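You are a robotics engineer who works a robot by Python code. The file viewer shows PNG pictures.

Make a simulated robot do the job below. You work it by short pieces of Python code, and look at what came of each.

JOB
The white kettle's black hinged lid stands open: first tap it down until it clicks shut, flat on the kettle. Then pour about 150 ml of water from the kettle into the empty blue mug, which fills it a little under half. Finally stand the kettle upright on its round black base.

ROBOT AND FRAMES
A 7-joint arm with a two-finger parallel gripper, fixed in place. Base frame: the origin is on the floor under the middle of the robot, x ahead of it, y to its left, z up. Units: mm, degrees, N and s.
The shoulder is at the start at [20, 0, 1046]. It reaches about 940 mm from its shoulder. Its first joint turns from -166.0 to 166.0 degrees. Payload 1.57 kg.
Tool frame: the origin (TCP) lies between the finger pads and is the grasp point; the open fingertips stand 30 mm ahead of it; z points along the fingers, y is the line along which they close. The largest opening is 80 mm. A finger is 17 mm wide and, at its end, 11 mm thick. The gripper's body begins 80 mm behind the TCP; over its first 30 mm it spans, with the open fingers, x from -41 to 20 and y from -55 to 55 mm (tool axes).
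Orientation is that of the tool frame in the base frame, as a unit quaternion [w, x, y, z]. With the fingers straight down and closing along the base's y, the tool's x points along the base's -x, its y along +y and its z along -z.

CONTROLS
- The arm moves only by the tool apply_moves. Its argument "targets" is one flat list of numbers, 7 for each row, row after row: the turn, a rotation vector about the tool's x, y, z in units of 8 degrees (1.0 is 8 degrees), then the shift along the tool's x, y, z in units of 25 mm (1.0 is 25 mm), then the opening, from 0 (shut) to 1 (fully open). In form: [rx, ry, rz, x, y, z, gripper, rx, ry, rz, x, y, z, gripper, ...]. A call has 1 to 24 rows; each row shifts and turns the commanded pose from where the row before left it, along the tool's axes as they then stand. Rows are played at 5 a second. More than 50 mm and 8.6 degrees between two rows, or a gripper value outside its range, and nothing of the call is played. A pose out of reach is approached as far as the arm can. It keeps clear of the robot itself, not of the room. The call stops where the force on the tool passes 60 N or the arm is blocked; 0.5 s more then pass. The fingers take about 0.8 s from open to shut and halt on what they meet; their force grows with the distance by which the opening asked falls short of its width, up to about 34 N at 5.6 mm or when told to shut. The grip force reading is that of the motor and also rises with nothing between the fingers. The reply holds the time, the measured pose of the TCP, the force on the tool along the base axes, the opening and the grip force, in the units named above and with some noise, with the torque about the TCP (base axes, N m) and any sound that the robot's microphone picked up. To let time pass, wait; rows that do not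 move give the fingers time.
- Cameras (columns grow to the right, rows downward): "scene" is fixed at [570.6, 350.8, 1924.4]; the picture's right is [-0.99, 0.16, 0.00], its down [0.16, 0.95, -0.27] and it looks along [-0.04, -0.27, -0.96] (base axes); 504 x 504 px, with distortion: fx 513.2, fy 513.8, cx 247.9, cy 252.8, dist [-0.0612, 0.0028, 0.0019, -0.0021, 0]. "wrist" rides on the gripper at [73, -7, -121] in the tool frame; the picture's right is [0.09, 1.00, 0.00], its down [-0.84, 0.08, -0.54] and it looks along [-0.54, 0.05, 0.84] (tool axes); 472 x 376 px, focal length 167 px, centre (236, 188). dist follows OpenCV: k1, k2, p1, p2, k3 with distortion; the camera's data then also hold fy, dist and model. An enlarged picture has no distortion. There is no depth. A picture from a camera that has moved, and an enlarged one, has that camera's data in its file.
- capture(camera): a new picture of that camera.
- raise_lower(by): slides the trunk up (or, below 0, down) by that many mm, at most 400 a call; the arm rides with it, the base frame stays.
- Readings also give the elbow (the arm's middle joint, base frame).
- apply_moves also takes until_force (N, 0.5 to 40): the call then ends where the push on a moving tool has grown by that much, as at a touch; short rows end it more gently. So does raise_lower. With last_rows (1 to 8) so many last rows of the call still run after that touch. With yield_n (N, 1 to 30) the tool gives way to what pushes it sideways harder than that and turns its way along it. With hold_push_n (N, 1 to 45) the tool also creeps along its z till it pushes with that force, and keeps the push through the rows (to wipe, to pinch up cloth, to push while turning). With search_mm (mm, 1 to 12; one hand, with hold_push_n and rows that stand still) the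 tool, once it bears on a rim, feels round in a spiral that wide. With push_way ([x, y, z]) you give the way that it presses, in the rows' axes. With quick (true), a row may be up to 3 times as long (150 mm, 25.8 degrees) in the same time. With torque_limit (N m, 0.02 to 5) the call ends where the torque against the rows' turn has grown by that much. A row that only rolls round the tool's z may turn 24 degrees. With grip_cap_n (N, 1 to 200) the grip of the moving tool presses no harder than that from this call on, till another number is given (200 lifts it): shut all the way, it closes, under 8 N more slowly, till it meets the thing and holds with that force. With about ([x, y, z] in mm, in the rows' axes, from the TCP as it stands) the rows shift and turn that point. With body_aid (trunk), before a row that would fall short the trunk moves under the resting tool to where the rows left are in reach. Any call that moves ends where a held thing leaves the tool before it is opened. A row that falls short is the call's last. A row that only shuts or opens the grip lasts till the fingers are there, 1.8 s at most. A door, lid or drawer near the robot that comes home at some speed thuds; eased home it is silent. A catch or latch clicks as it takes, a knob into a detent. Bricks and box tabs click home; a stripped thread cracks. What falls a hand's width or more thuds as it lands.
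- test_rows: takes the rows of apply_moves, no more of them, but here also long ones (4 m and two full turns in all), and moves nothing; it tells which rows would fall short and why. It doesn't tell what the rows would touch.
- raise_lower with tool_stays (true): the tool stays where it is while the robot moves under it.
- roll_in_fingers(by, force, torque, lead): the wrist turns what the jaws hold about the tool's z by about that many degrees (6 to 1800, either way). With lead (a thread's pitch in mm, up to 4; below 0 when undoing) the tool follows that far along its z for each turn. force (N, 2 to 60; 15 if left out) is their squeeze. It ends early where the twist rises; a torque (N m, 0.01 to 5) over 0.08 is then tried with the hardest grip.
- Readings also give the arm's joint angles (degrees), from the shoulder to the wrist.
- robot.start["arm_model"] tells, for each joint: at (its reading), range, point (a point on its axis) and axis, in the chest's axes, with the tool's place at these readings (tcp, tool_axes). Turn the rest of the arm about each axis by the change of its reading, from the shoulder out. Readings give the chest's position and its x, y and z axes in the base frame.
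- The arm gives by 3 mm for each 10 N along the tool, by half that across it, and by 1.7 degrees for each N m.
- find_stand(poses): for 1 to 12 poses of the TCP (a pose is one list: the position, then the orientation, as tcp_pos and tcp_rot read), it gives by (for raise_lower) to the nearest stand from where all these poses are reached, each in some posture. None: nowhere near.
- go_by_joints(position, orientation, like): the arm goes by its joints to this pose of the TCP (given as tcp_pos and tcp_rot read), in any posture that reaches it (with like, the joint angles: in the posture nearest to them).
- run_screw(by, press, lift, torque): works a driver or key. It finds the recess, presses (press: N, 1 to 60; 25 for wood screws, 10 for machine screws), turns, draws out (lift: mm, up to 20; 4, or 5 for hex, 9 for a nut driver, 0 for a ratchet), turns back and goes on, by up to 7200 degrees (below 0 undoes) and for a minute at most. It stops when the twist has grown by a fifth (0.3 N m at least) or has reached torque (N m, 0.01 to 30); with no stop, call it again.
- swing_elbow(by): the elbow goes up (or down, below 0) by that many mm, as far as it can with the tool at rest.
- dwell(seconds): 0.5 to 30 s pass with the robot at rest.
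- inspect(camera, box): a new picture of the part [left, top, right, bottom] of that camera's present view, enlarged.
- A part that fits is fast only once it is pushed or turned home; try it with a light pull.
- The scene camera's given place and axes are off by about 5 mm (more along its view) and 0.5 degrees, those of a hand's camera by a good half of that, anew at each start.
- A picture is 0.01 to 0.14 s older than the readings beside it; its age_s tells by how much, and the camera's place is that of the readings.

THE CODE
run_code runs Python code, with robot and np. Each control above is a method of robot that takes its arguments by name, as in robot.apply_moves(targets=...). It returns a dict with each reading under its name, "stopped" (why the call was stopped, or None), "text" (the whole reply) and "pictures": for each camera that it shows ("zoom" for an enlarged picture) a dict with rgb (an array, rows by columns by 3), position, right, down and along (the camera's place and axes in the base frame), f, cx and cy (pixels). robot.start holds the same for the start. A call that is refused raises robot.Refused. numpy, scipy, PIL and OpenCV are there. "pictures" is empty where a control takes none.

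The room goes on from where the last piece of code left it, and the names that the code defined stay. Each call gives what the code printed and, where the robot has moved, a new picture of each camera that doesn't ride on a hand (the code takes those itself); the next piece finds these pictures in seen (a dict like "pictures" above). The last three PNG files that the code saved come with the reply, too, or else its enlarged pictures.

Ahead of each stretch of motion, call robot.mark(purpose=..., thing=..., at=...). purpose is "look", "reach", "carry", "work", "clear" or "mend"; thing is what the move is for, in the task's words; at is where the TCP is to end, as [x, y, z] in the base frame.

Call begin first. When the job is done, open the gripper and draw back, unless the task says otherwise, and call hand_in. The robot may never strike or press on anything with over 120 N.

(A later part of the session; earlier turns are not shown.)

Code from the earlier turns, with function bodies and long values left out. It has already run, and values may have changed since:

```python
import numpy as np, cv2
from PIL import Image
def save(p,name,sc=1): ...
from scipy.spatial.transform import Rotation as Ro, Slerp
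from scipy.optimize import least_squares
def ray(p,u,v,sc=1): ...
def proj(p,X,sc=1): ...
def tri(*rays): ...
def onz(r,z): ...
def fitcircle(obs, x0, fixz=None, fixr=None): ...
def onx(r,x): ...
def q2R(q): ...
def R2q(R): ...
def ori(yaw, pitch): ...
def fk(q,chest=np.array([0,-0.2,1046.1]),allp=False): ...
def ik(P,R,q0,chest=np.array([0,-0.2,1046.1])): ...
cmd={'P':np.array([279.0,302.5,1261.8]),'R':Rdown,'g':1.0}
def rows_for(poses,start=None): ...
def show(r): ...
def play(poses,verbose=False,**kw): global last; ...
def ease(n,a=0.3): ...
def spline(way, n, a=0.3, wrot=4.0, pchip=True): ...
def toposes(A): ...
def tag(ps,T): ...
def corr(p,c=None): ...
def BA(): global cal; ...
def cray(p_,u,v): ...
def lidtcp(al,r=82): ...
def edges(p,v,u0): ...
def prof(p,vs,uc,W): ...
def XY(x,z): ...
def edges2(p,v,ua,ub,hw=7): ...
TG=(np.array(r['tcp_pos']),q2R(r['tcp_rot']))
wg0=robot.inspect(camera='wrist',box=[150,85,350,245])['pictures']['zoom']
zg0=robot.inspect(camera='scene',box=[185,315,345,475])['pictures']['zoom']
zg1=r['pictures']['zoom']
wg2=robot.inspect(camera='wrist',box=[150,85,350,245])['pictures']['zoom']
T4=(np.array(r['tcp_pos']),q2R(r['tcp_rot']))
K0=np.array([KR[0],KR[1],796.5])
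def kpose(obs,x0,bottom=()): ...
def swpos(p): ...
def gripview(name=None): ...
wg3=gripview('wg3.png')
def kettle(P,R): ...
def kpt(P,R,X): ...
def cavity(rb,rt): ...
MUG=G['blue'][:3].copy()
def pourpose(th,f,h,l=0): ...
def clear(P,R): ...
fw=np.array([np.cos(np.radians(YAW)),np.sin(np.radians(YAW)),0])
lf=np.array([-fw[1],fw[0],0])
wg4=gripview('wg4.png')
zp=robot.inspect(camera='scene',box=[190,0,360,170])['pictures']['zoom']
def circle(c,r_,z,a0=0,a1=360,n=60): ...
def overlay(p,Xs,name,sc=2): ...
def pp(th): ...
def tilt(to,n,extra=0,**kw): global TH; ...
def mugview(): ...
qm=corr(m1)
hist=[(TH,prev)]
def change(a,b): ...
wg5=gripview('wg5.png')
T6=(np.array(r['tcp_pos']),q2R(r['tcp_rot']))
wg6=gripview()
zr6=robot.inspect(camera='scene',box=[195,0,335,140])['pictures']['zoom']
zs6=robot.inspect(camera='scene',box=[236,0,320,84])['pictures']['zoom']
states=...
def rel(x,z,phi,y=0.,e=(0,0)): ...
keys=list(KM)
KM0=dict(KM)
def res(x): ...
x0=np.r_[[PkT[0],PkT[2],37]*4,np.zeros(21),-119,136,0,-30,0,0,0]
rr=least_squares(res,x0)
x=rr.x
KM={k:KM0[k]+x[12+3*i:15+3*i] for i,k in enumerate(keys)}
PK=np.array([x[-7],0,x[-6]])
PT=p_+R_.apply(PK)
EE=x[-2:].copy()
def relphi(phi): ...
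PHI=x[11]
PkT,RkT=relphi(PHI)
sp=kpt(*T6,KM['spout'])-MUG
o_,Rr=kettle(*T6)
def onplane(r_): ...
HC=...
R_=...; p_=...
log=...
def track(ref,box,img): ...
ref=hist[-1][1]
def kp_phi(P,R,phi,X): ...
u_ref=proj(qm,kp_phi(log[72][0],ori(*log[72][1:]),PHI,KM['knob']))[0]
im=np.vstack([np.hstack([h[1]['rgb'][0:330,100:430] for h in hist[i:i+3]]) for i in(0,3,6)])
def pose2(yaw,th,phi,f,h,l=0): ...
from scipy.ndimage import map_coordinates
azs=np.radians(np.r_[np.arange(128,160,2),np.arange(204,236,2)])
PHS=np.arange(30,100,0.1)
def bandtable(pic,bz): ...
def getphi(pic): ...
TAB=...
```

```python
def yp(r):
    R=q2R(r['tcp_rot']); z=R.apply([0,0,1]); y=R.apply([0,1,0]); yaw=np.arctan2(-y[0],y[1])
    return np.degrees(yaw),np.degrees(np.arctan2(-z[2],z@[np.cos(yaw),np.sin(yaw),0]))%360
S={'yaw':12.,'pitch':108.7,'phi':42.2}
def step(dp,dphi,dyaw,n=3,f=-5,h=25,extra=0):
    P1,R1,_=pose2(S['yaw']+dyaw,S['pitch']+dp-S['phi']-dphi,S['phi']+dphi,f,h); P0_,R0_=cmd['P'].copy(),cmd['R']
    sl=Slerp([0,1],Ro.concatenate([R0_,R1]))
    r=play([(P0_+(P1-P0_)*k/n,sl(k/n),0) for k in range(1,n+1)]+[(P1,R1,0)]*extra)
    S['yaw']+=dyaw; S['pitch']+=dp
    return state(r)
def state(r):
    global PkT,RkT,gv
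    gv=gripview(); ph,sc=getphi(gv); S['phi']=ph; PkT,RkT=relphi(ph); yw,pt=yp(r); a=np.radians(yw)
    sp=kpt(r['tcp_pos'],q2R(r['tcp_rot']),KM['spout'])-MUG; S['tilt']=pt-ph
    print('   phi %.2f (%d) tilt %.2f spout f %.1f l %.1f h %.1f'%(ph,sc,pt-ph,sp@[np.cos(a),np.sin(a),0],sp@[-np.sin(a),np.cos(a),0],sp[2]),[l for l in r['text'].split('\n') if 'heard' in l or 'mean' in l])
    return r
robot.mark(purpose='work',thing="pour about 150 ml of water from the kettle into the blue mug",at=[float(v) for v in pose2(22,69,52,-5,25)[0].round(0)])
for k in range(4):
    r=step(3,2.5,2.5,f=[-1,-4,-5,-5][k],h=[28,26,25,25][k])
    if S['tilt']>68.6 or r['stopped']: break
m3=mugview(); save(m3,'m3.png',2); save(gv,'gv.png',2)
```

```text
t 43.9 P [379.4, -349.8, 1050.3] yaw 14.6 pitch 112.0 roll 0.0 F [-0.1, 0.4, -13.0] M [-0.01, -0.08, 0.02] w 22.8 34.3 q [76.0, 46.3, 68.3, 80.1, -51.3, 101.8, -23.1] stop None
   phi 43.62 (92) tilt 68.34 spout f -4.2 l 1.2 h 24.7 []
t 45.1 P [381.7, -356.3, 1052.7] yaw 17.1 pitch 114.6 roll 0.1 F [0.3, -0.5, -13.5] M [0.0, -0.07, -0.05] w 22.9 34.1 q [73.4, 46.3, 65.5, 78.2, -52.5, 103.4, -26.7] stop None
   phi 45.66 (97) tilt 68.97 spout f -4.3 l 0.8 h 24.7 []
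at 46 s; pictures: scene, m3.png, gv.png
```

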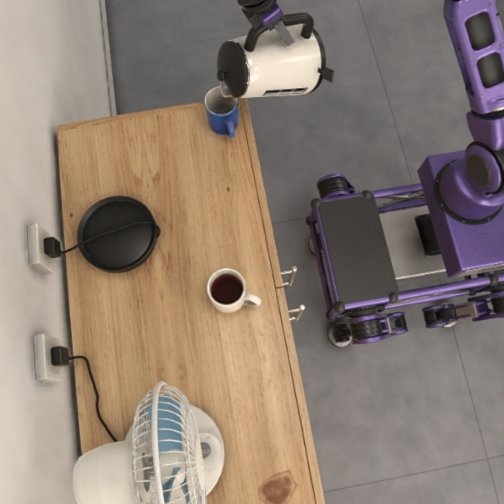

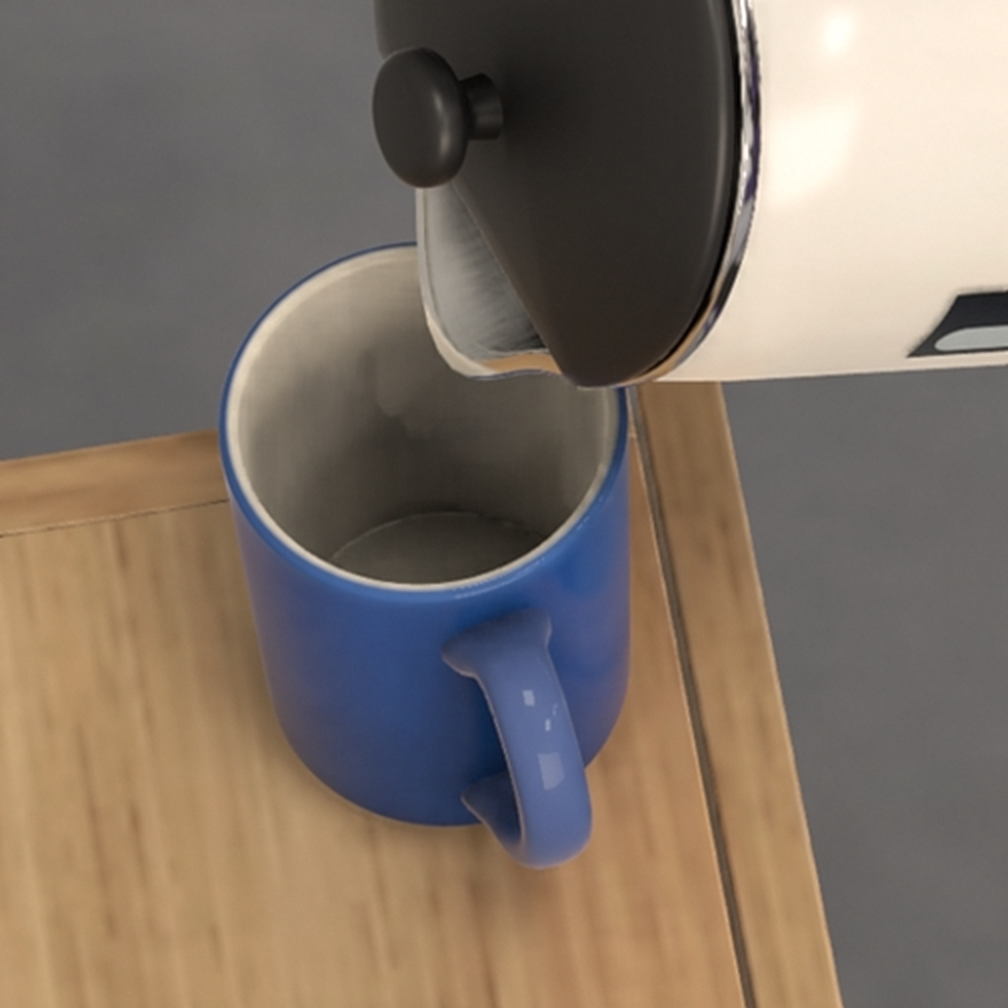

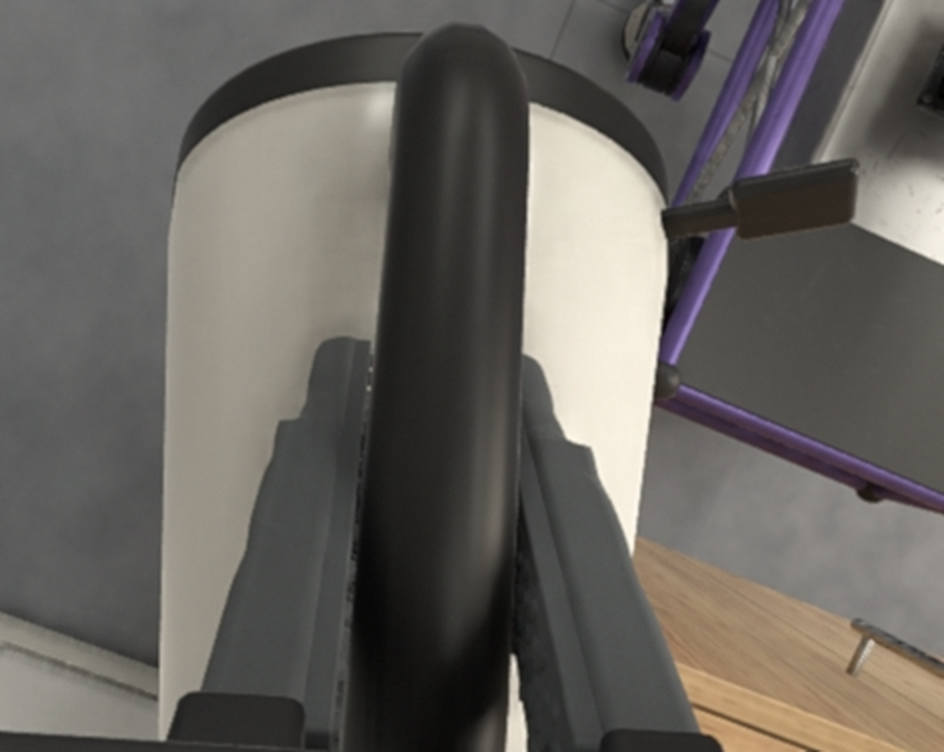

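```python
robot.mark(purpose='work',thing="pour about 150 ml of water from the kettle into the blue mug",at=[float(v) for v in pose2(27,71,55,-5,25)[0].round(0)])
prev=m3
for k in range(5):
    r=step(3,2.2,2.5)
    m=mugview(); c=change(prev,m); prev=m; print(c)
    if S['tilt']>71 or r['stopped'] or c[0]>0.09 or c[1]>0.07: break
save(m,'m3.png',2); save(gv,'gv.png',2)
```

```text
t 46.7 P [384.4, -363.3, 1055.2] yaw 19.7 pitch 117.7 roll 0.1 F [1.0, 0.8, -13.6] M [-0.02, -0.07, 0.02] w 22.9 33.7 q [69.6, 45.0, 60.2, 76.2, -52.5, 103.8, -31.0] stop None
   phi 48.02 (102) tilt 69.67 spout f -4.5 l 0.1 h 24.6 []
(0.023, 0.026)
t 48.2 P [387.0, -368.2, 1058.7] yaw 21.9 pitch 120.6 roll 0.0 F [-0.6, -0.6, -13.2] M [0.0, -0.06, 0.0] w 22.9 34.0 q [65.7, 44.1, 54.8, 74.1, -52.6, 104.4, -35.0] stop None
   phi 50.62 (94) tilt 69.97 spout f -3.4 l 0.1 h 26.3 []
(0.027, 0.024)
t 49.5 P [390.0, -374.2, 1060.4] yaw 24.5 pitch 123.6 roll 0.3 F [0.9, -0.6, -13.1] M [0.02, -0.04, -0.04] w 22.9 34.1 q [62.1, 43.6, 50.1, 72.7, -53.4, 104.7, -38.8] stop None
   phi 52.77 (99) tilt 70.85 spout f -4.3 l 1.0 h 24.9 []
(0.017, 0.024)
t 51.0 P [393.8, -379.3, 1063.3] yaw 27.1 pitch 126.8 roll 0.1 F [1.3, 0.1, -13.3] M [0.02, -0.12, 0.01] w 22.9 34.0 q [59.0, 43.7, 46.9, 71.2, -55.2, 105.7, -41.9] stop None
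   phi 55.38 (91) tilt 71.42 spout f -3.6 l 1.1 h 25.2 []
(0.427, 0.072)
at 51 s; pictures: scene, m3.png, gv.png
```

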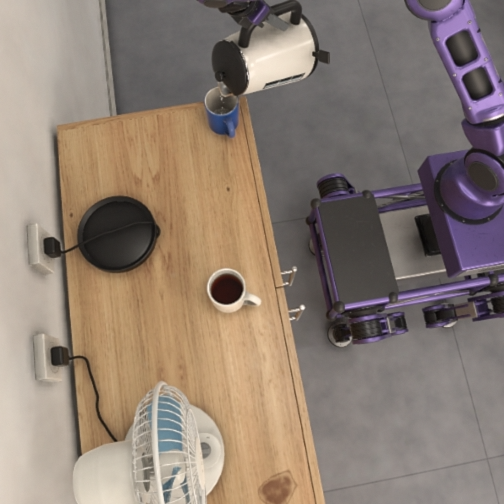

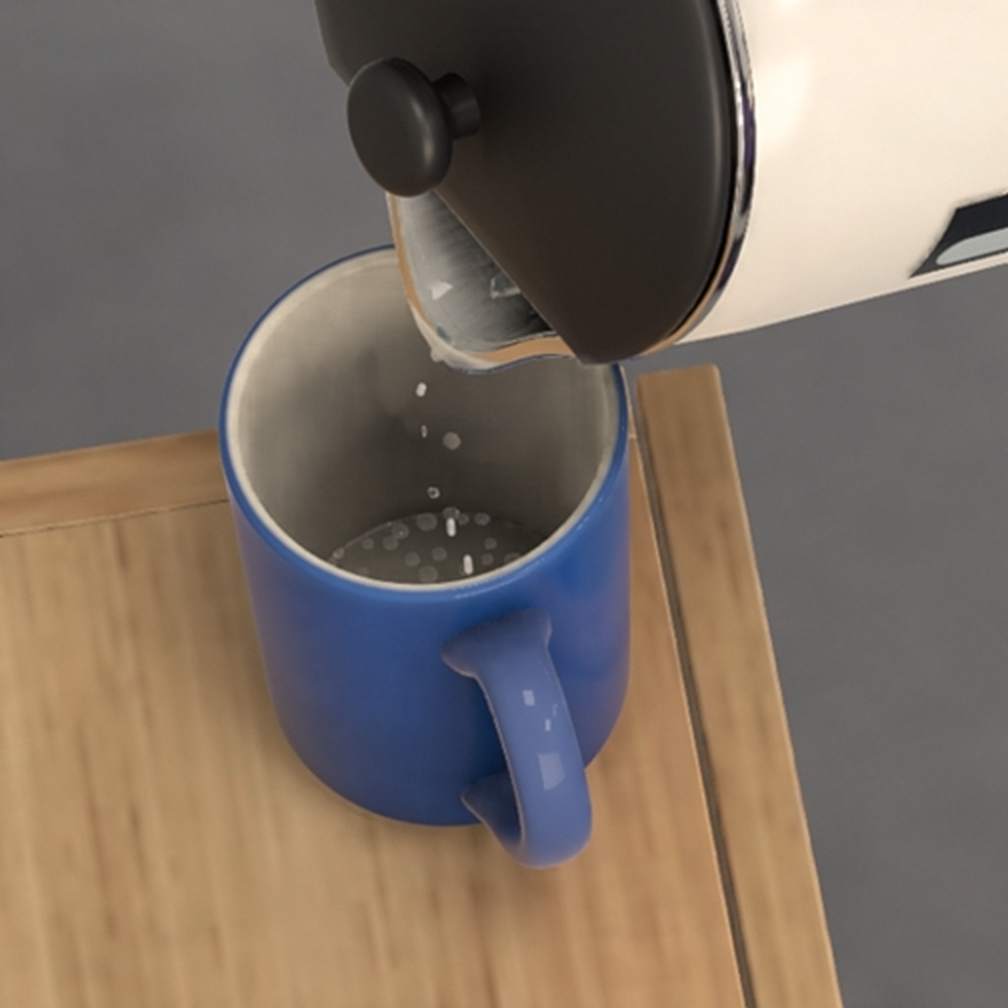

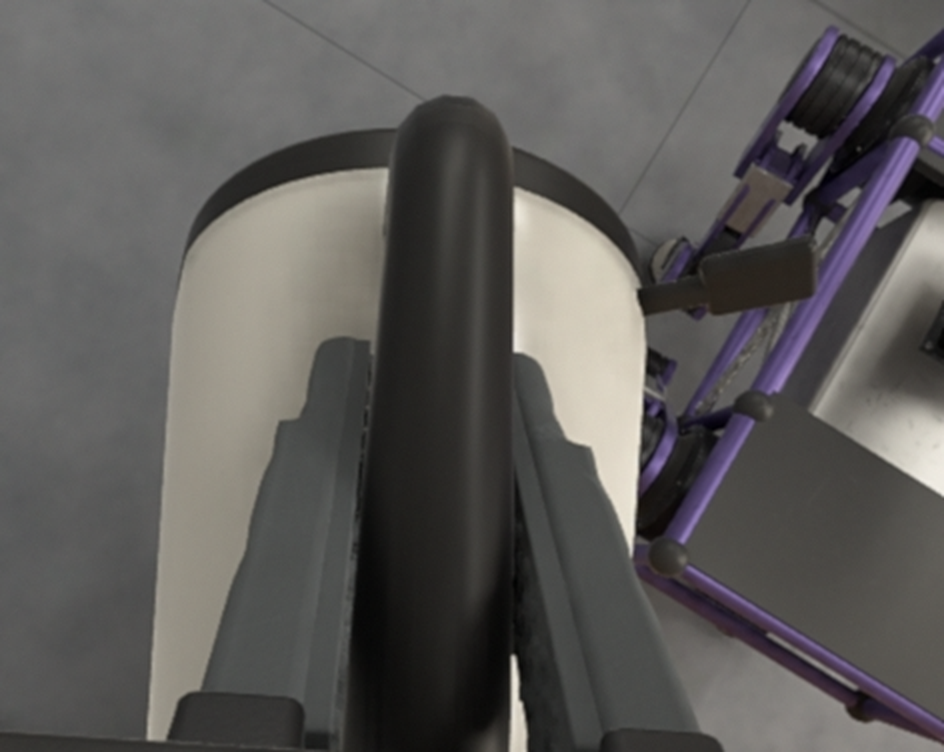

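```python
ZF=802.5
def rin(z): return np.interp(z,[ZF,ZF+3,890],[33,34.8,36.2])
zz=np.arange(ZF,890,0.1); VV=np.cumsum(np.pi*rin(zz)**2*0.1)/1000; print('capacity',VV[-1])
def zof(v): return float(np.interp(v,VV,zz))
def levelpic(m,name,marks=(50,100,150,200)):
    sc=4; x0_,y0_=100,150
    g=m['rgb'][y0_:310,x0_:325].astype(np.float32); g=np.clip((g-25)*1.7,0,255).astype(np.uint8)
    im=np.array(Image.fromarray(g).resize((g.shape[1]*sc,g.shape[0]*sc),Image.LANCZOS))
    for v in marks:
        z=zof(v); uv=proj(qm,circle(MUG,rin(z),z,-150,-30,7),sc)-[x0_*sc,y0_*sc]
        for u_,v_ in uv: cv2.circle(im,(int(round(u_)),int(round(v_))),2,(255,0,0) if v==150 else (255,255,0),-1)
        cv2.putText(im,str(v),(int(uv[-1][0])-35,int(uv[-1][1])+4),0,0.45,(255,255,0))
    if name: Image.fromarray(im).save(name)
    return im
robot.mark(purpose='work',thing="pour about 150 ml of water from the kettle into the blue mug",at=[float(v) for v in pose2(31,73,60,-7,23)[0].round(0)])
ma=mugview()
for k in range(2):
    r=step(3,2.2,2,f=-7,h=23)
    if S['tilt']>73 or r['stopped']: break
mb=mugview()
r=robot.dwell(seconds=1.0); last=r; show(r); state(r)
m=mugview(); levelpic(m,'lv.png'); save(m,'m3.png',2)
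Image.fromarray(np.vstack([levelpic(ma,None),levelpic(mb,None)])).save('lv0.png')
```

```text
capacity 345.3939110199249
t 52.9 P [394.9, -384.6, 1063.5] yaw 29.2 pitch 129.8 roll -0.0 F [-0.1, 0.6, -13.9] M [0.02, -0.07, -0.04] w 22.9 33.4 q [55.6, 43.0, 41.5, 70.9, -55.6, 104.9, -44.8] stop None
   phi 57.95 (94) tilt 71.81 spout f -5.2 l 0.7 h 23.3 []
t 54.0 P [397.3, -389.0, 1067.6] yaw 30.8 pitch 132.7 roll 0.1 F [-0.2, -0.2, -14.4] M [-0.03, -0.06, 0.03] w 22.9 34.1 q [54.0, 43.8, 40.4, 69.7, -58.0, 106.1, -46.6] stop None
   phi 59.68 (95) tilt 72.99 spout f -7.8 l 0.3 h 23.7 []
t 55.5 P [397.3, -388.7, 1067.8] yaw 30.8 pitch 132.9 roll 0.2 F [-0.1, -0.2, -13.2] M [0.02, -0.06, 0.03] w 22.9 33.4 q [53.9, 43.8, 40.4, 69.8, -58.1, 106.2, -46.7] stop None
   phi 61.37 (99) tilt 71.55 spout f -3.3 l 0.7 h 26.6 ['mean force: [0.23, 0.01, -13.75]']
at 56 s; pictures: scene, lv.png, m3.png, lv0.png
```

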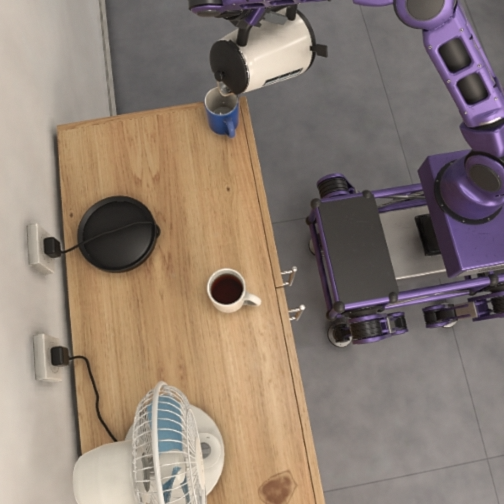

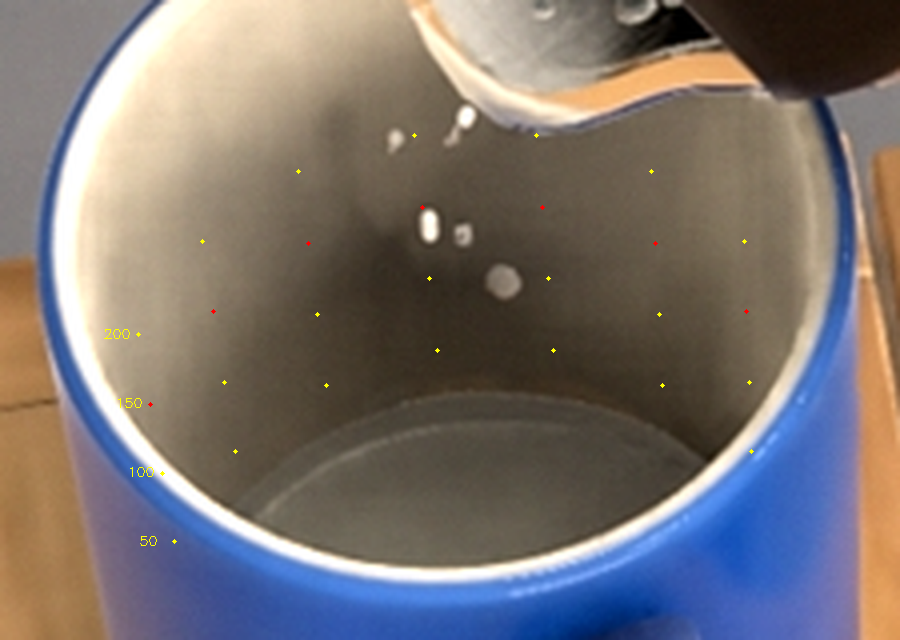

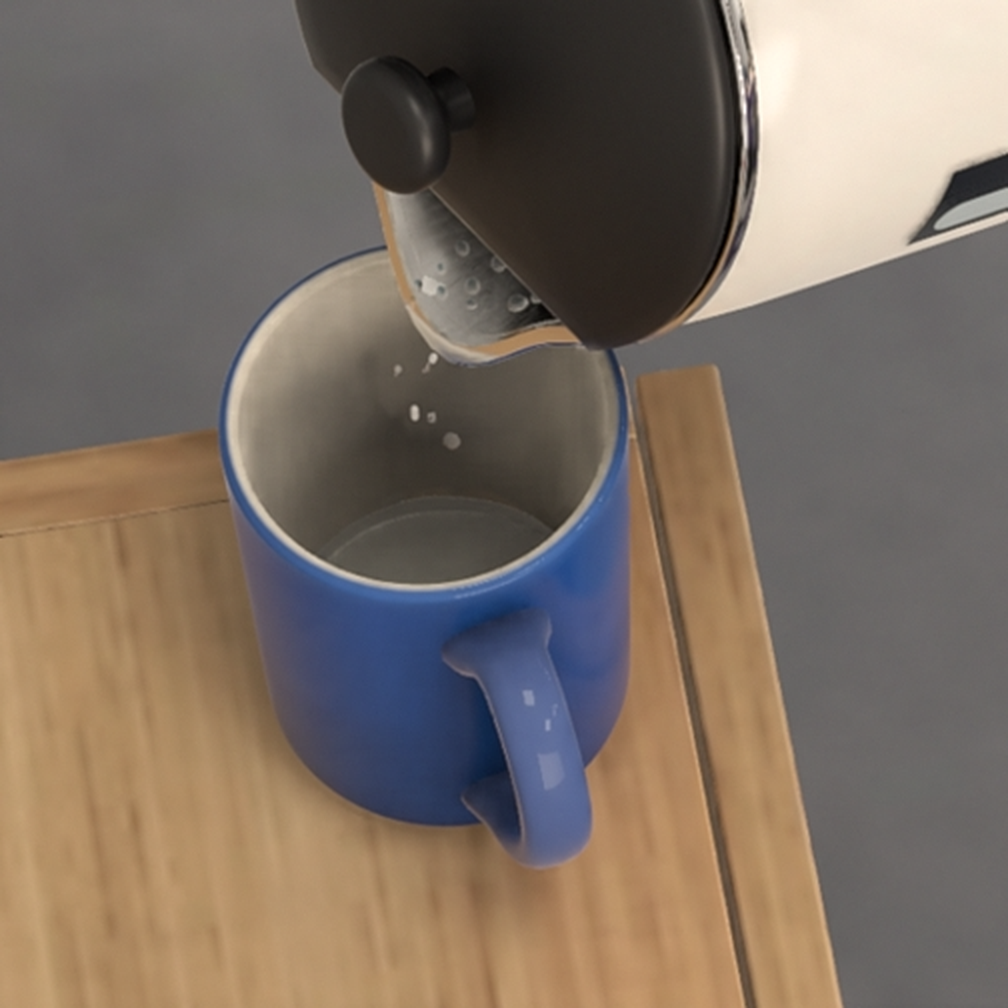

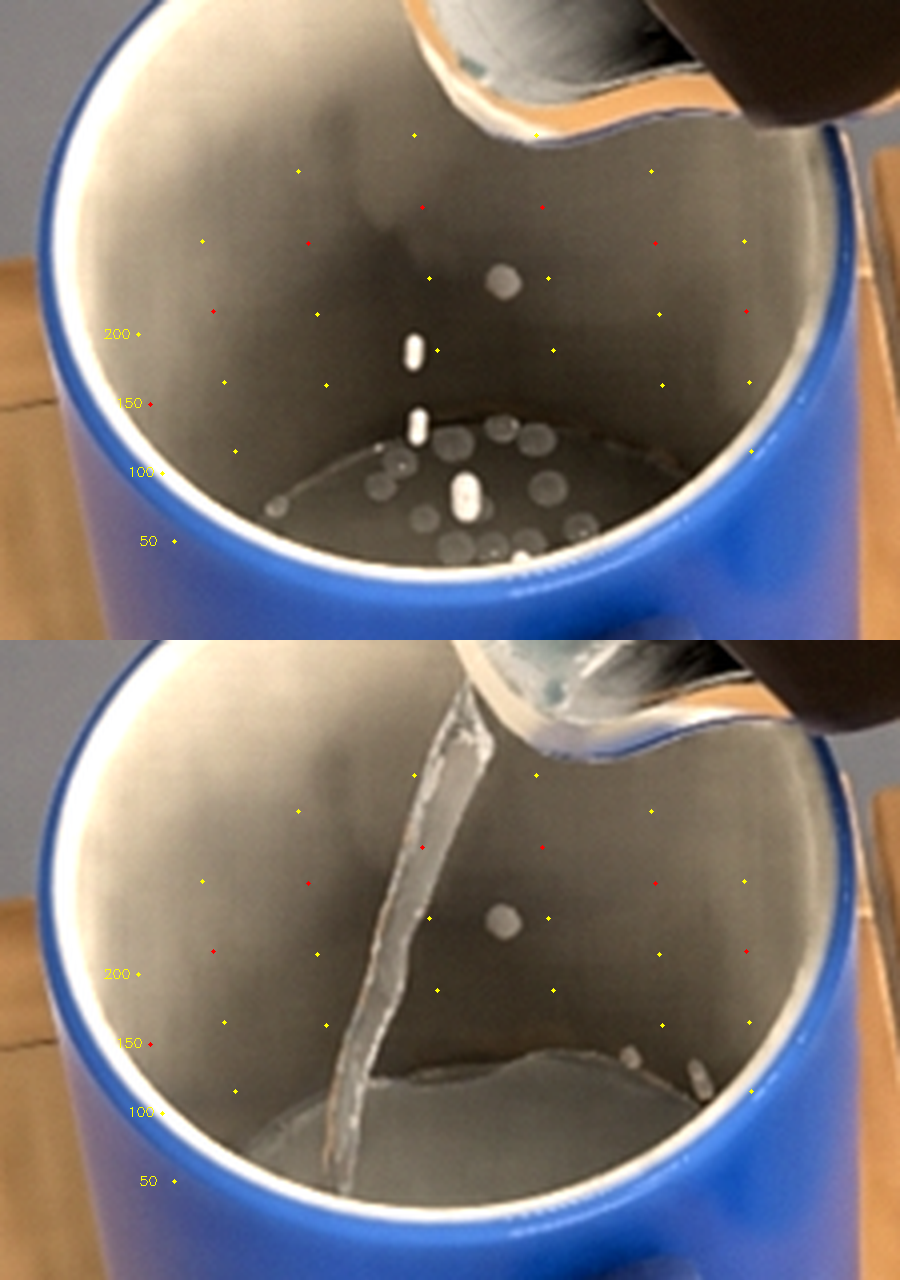

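```python
wg7=gripview(); T7=wg7['T']
zr7=robot.inspect(camera='scene',box=[195,0,335,140])['pictures']['zoom']
wj=robot.inspect(camera='wrist',box=[180,140,315,247])['pictures']['zoom']; tag([wj],T7)
save(wg7,'gv.png',2); save(zr7,'zr7.png',2); save(wj,'wj.png',2); print(getphi(wg7))
```

```text
(62.29, 95)
at 57 s; pictures: gv.png, zr7.png, wj.png
```

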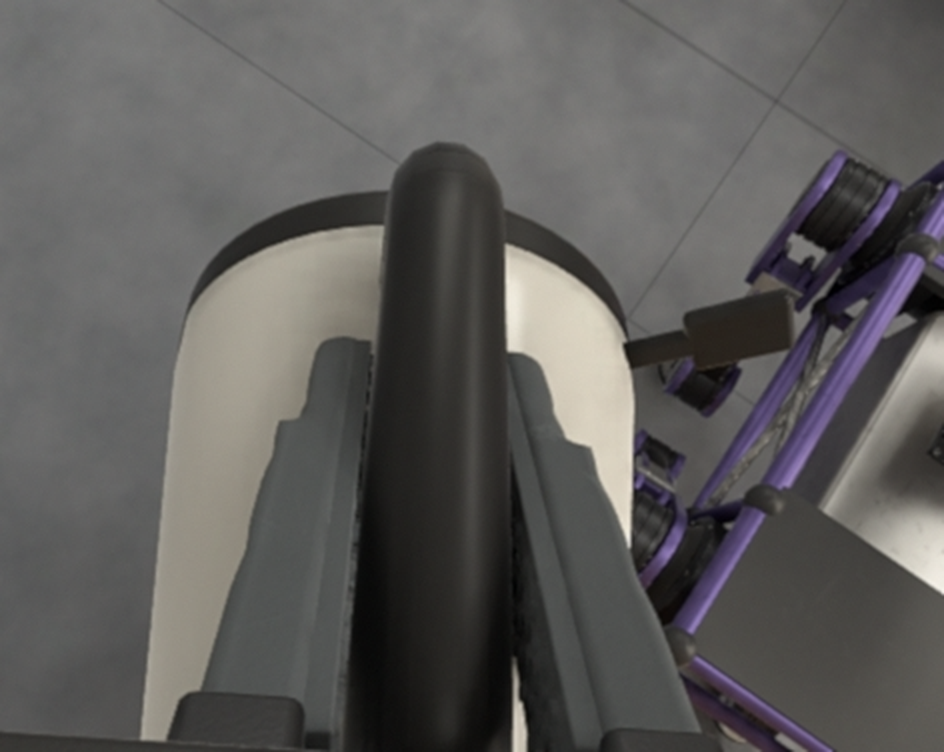

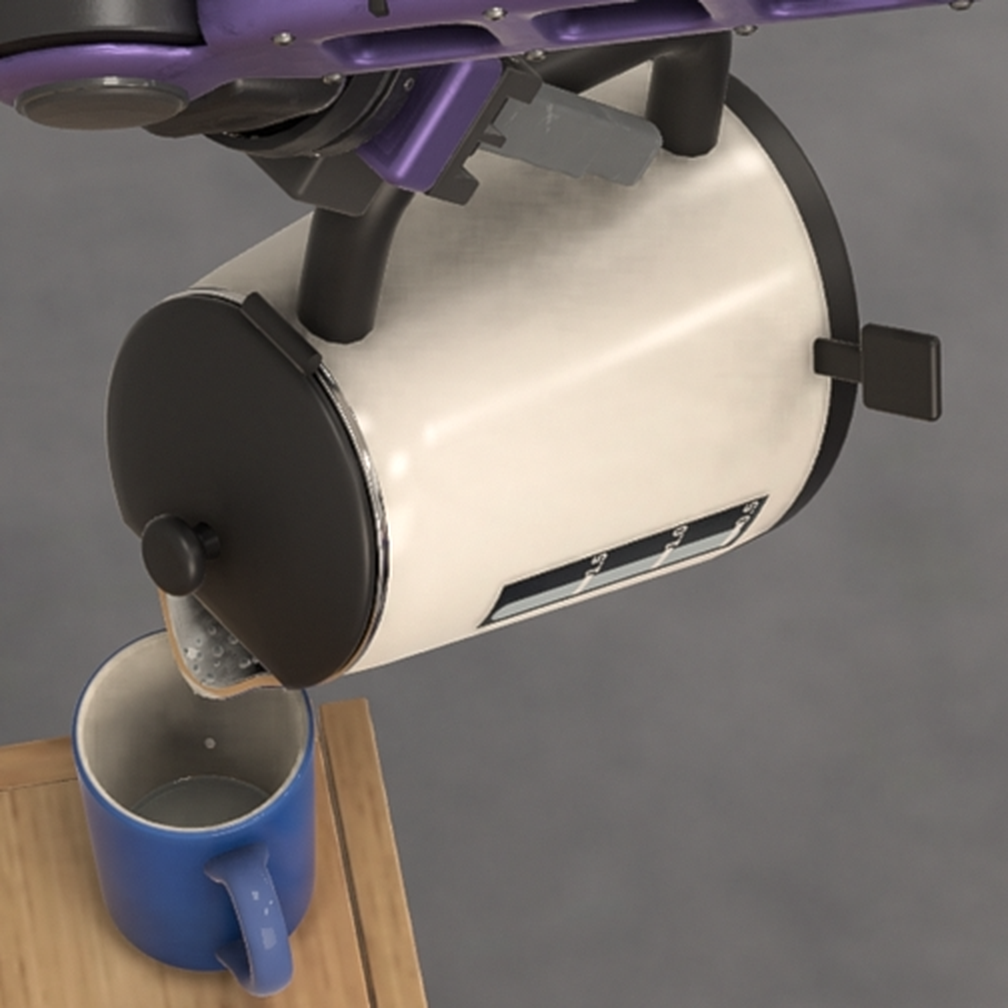

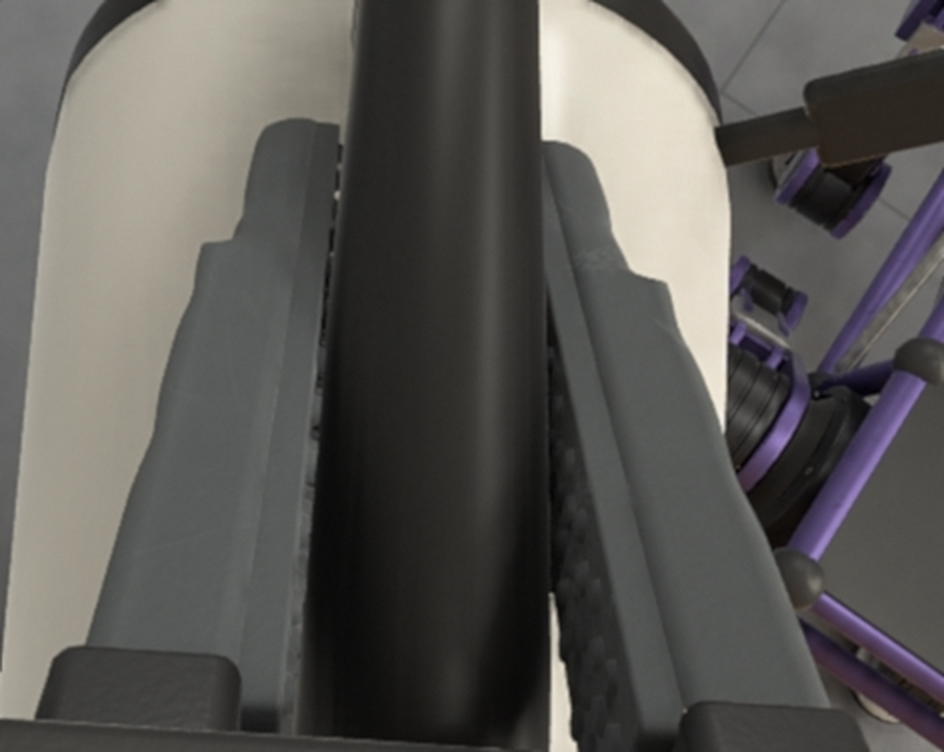

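```python
def fitrel(T,obs,phi0):
    rs=[(k,cray(p_,u,v),0.3 if 'T' in p_ else 1) for k,p_,u,v in obs]
    def res(x):
        p_,R_=rel(*x,-0.58,EE); out=[]
        for k,(o,d),w in rs:
            e=T[0]+T[1].apply(p_+R_.apply(KM[k]))-o; out+=list((e-d*(e@d))/w)
        return out
    p0=relphi(phi0)[0]; r=least_squares(res,[p0[0],p0[2],phi0]); return r.x,np.abs(r.fun).max()
x7,e7=fitrel(T7,[('knob',zr7,172,556),('hL',zr7,250,298),('hR',zr7,312,366),('sw',zr7,898,370),('sw',wg7,739,333),('lidL',zr7,123,518)],62)
p_,R_=rel(*x7,-0.58,EE); print(x7,e7,'pivot now',p_+R_.apply(PK))
BAR=np.array([[-117.5,0,163],[-119,0,153],[-119,0,133],[-117,0,111],[-115,0,90],[-112,0,67]])
print((p_+R_.apply(BAR))[:,[0,2]].round(1).tolist())
q=corr(wj)
for v,a,b in[(20,356,539),(120,347,542),(200,340,544),(400,322,549),(620,305,550),(700,299,549)]:
    o,d1=ray(q,a,v,2); _,d2=ray(q,b,v,2); o=T7[1].inv().apply(o-T7[0]); d1=T7[1].inv().apply(d1/(d1@q['along'])); d2=T7[1].inv().apply(d2/(d2@q['along'])); t=23.4/(d2[1]-d1[1]); print((o+t*(d1+d2)/2).round(1))
```

```text
[-44.60120671 146.87135615  61.45306539] 2.0536493170957897 pivot now [-10.88590291   0.71003491 -33.28781388]
[[-19.3, -52.5], [-13.2, -44.4], [-3.6, -26.8], [5.1, -6.5], [13.4, 12.9], [21.8, 34.5]]
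[24.3  1.8 28.1]
[17.   1.7 12.4]
[11.6  1.7  1.5]
[  0.2   1.6 -22. ]
[-12.4   1.8 -40.7]
[-17.1   1.9 -46.4]
at 57 s; pictures: none, as the robot has not moved
```

```python
PK=np.array([-119,0,137.]); PT=p_+R_.apply(PK); print(PT)
PHS=np.arange(30,90,0.1)
def bandtable(pic,bz):
    q=corr(pic); T=pic['T']; X=np.stack([77.3*np.cos(azs),77.3*np.sin(azs),np.full(len(azs),bz)],1)
    X=Ro.from_euler('zx',EE,degrees=True).apply(X-PK); a=np.radians(PHS)[:,None]
    Y=np.stack([-X[:,0]*np.sin(a)-X[:,2]*np.cos(a),X[:,1]+0*a,X[:,0]*np.cos(a)-X[:,2]*np.sin(a)],-1)+PT
    return proj(q,T[0]+T[1].apply(Y.reshape(-1,3))).reshape(len(PHS),-1,2)
TAB=bandtable(wg7,17); print(getphi(wg7))
LV=np.arange(8,215,2.); LT=np.array([proj(qm,circle(MUG,rin(zof(v)),zof(v),-135,-45,31)) for v in LV])
def level(m):
    g=np.log(cv2.GaussianBlur(m['rgb'][...,2].astype(np.float32),(0,0),1.2)+5)
    d=map_coordinates(g,[LT[...,1]+3,LT[...,0]],order=1)-map_coordinates(g,[LT[...,1]-3,LT[...,0]],order=1)
    sc=np.clip(d,-0.15,0.15).mean(1); i=np.argmax(sc); sl=slice(max(0,i-6),i+7); w=np.maximum(sc[sl]-0.6*sc[i],0)
    return round(float((LV[sl]*w).sum()/w.sum())),round(float(sc[i]),3)
print(level(mb),level(m))
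robot.mark(purpose='work',thing="pour about 150 ml of water from the kettle into the blue mug",at=[float(v) for v in pose2(35,76,69,-6,24)[0].round(0)])
state(last); ims=[]
for dp,dphi,n in[(5.5,2.6,5),(4,2.6,4),(3.5,2.3,4)]:
    r=step(dp,dphi,1.5,n=n,f=-7,h=24); m=mugview(); ims.append(m); L=level(m); print('   level',L)
    if S['tilt']>75.5 or L[0]>90 or S['phi']>71 or r['stopped']: break
m=mugview(); print(level(m)); ims.append(m)
Image.fromarray(np.vstack([levelpic(i,None) for i in ims[-2:]])).save('lv0.png'); save(m,'m3.png',1); save(gv,'gv.png',1)
```

```text
[ -5.53849336   0.71403253 -30.33595156]
(61.41, 82)
(8, 0.093) (18, 0.141)
   phi 61.41 (85) tilt 71.51 spout f -0.3 l 0.7 h 25.8 ['mean force: [0.23, 0.01, -13.75]']
t 58.8 P [401.4, -391.8, 1074.1] yaw 32.4 pitch 138.1 roll 0.1 F [0.8, 0.3, -14.3] M [0.04, -0.07, -0.03] w 23.1 33.9 q [46.9, 42.9, 30.1, 68.2, -57.3, 106.0, -50.3] stop None
   phi 62.89 (91) tilt 75.25 spout f -8.2 l -0.3 h 22.1 []
   level (33, 0.099)
t 60.5 P [408.0, -390.6, 1082.2] yaw 34.1 pitch 142.2 roll 0.2 F [-0.3, -0.5, -13.5] M [0.08, -0.1, -0.02] w 23.1 34.0 q [42.2, 43.2, 24.7, 66.8, -58.4, 106.5, -52.8] stop None
   phi 65.03 (88) tilt 77.20 spout f -7.0 l 1.6 h 24.6 []
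   level (71, 0.084)
(80, 0.085)
at 61 s; pictures: scene, lv0.png, m3.png, gv.png
```

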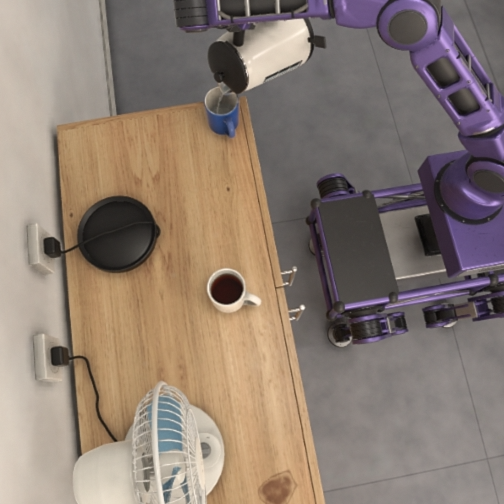

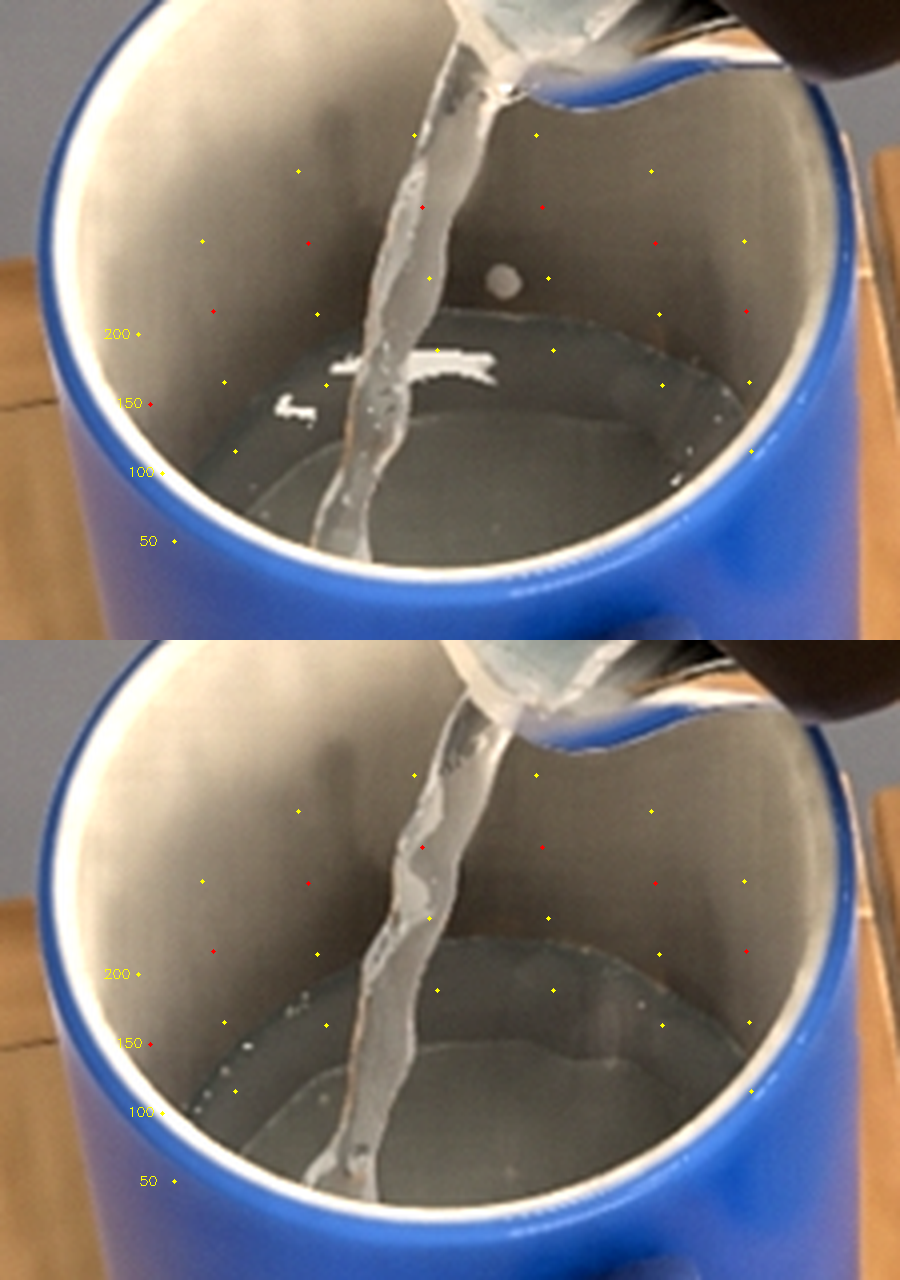

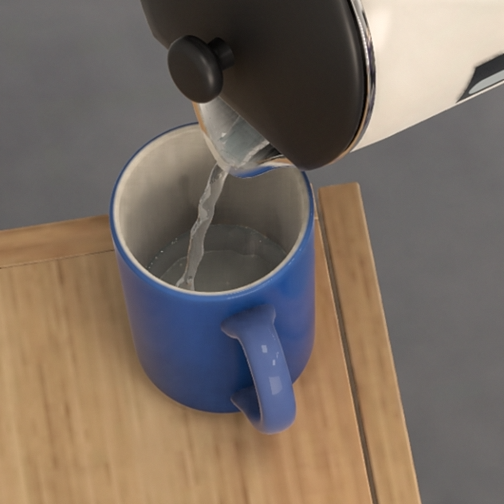

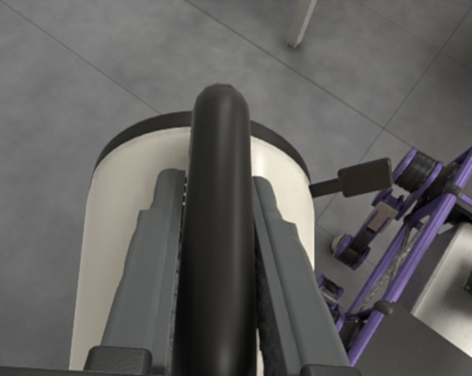

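```python
robot.mark(purpose='work',thing="pour about 150 ml of water from the kettle into the blue mug",at=[float(v) for v in cmd['P'].round(0)])
m=mugview(); L=level(m); print('start',L); ims=[m]; Ls=[L[0]]
for it in range(14):
    if L[0]>=143 or L[1]<0.03: break
    stalled=len(Ls)>1 and Ls[-1]-Ls[-2]<5
    if stalled and S['phi']<72:
        r=step(2.0 if L[0]<125 else 1.3,0.8,0.5,n=2,f=-6,h=24); Ls=[]
    else:
        r=robot.dwell(seconds=0.5); last=r; state(r)
    m=mugview(); L=level(m); Ls.append(L[0]); ims.append(m); print(r['clock'],'level',L)
r=step(-8,0,0,n=3,f=-6,h=28)
r=robot.dwell(seconds=2); last=r; show(r); state(r)
m=mugview(); print(level(m)); ims.append(m)
Image.fromarray(np.vstack([levelpic(i,None) for i in ims[-2:]])).save('lv0.png'); save(m,'m3.png',2); save(gv,'gv.png',2)
```

```text
start (81, 0.084)
   phi 66.49 (90) tilt 75.74 spout f -2.6 l 1.7 h 27.5 ['mean force: [0.35, -0.06, -13.35]']
62.0 level (94, 0.065)
   phi 67.02 (89) tilt 75.21 spout f -0.9 l 1.7 h 28.5 ['mean force: [0.03, -0.21, -12.93]']
62.9 level (93, 0.067)
t 64.0 P [407.7, -392.8, 1081.2] yaw 34.5 pitch 144.3 roll 0.2 F [0.7, -0.3, -13.4] M [0.06, -0.1, 0.02] w 22.6 34.3 q [41.5, 43.7, 24.0, 66.8, -59.8, 107.1, -53.2] stop None
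   phi 67.59 (88) tilt 76.66 spout f -6.3 l 1.1 h 23.7 []
64.0 level (23, 0.083)
   phi 67.89 (93) tilt 76.25 spout f -4.9 l 1.6 h 24.7 ['mean force: [0.26, 0.31, -12.27]']
64.9 level (35, 0.052)
   phi 67.94 (87) tilt 76.20 spout f -4.8 l 1.6 h 24.8 ['mean force: [0.06, -0.14, -12.8]']
66.0 level (33, 0.076)
t 67.3 P [410.6, -392.4, 1084.0] yaw 35.0 pitch 146.3 roll 0.1 F [-0.4, -0.3, -12.5] M [0.09, -0.12, 0.02] w 22.6 34.0 q [38.1, 43.8, 19.1, 65.8, -59.0, 106.9, -54.6] stop None
   phi 68.05 (90) tilt 78.21 spout f -8.2 l 0.8 h 22.7 []
67.3 level (27, 0.063)
   phi 68.11 (91) tilt 78.17 spout f -7.5 l 0.4 h 22.6 ['mean force: [-0.09, 0.24, -12.05]']
68.3 level (36, 0.062)
   phi 68.13 (82) tilt 78.15 spout f -7.4 l 0.4 h 22.7 ['mean force: [-0.29, -0.15, -12.56]']
69.3 level (40, 0.07)
t 70.6 P [415.9, -389.4, 1089.5] yaw 35.7 pitch 148.1 roll 0.1 F [-0.4, 0.1, -12.0] M [0.08, -0.15, -0.02] w 22.6 33.8 q [35.7, 44.3, 16.4, 64.5, -59.2, 107.4, -55.8] stop None
   phi 68.22 (93) tilt 79.84 spout f -7.0 l 1.5 h 24.4 []
70.6 level (42, 0.07)
   phi 68.25 (90) tilt 79.81 spout f -6.9 l 1.7 h 24.4 ['mean force: [-0.16, 0.04, -12.15]']
71.5 level (46, 0.044)
t 72.9 P [421.0, -387.3, 1092.3] yaw 36.0 pitch 150.0 roll 0.2 F [-0.4, 0.2, -12.5] M [0.08, -0.17, 0.0] w 22.6 34.2 q [33.3, 44.9, 13.7, 63.7, -59.4, 107.8, -56.7] stop None
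   phi 68.34 (87) tilt 81.69 spout f -7.3 l 1.3 h 23.2 []
72.9 level (57, 0.043)
   phi 68.38 (89) tilt 81.63 spout f -6.8 l 1.8 h 23.2 ['mean force: [-0.18, -0.18, -11.48]']
73.8 level (60, 0.044)
t 75.1 P [425.7, -384.2, 1095.8] yaw 36.5 pitch 152.0 roll 0.3 F [1.0, 1.2, -11.5] M [0.13, -0.23, 0.0] w 22.6 34.2 q [29.9, 45.5, 9.1, 62.4, -58.5, 107.9, -58.4] stop None
   phi 68.48 (87) tilt 83.56 spout f -7.6 l 2.7 h 22.8 []
75.1 level (14, 0.029)
t 76.6 P [408.6, -396.5, 1083.9] yaw 36.5 pitch 144.7 roll -0.1 F [0.1, 0.0, -11.5] M [0.07, -0.1, 0.0] w 22.6 34.5 q [34.3, 41.8, 10.9, 67.2, -54.0, 101.6, -57.2] stop None
   phi 68.55 (93) tilt 76.14 spout f -5.9 l 1.5 h 27.1 []
t 79.0 P [409.2, -397.9, 1085.1] yaw 36.4 pitch 144.3 roll 0.1 F [0.0, -0.3, -12.1] M [0.07, -0.07, 0.01] w 22.6 34.0 q [34.5, 41.7, 10.9, 67.0, -53.7, 101.5, -57.5] stop None
   phi 68.55 (86) tilt 75.80 spout f -5.3 l 0.3 h 29.1 ['mean force: [0.08, 0.09, -11.28]']
(74, 0.093)
at 79 s; pictures: scene, lv0.png, m3.png, gv.png
```

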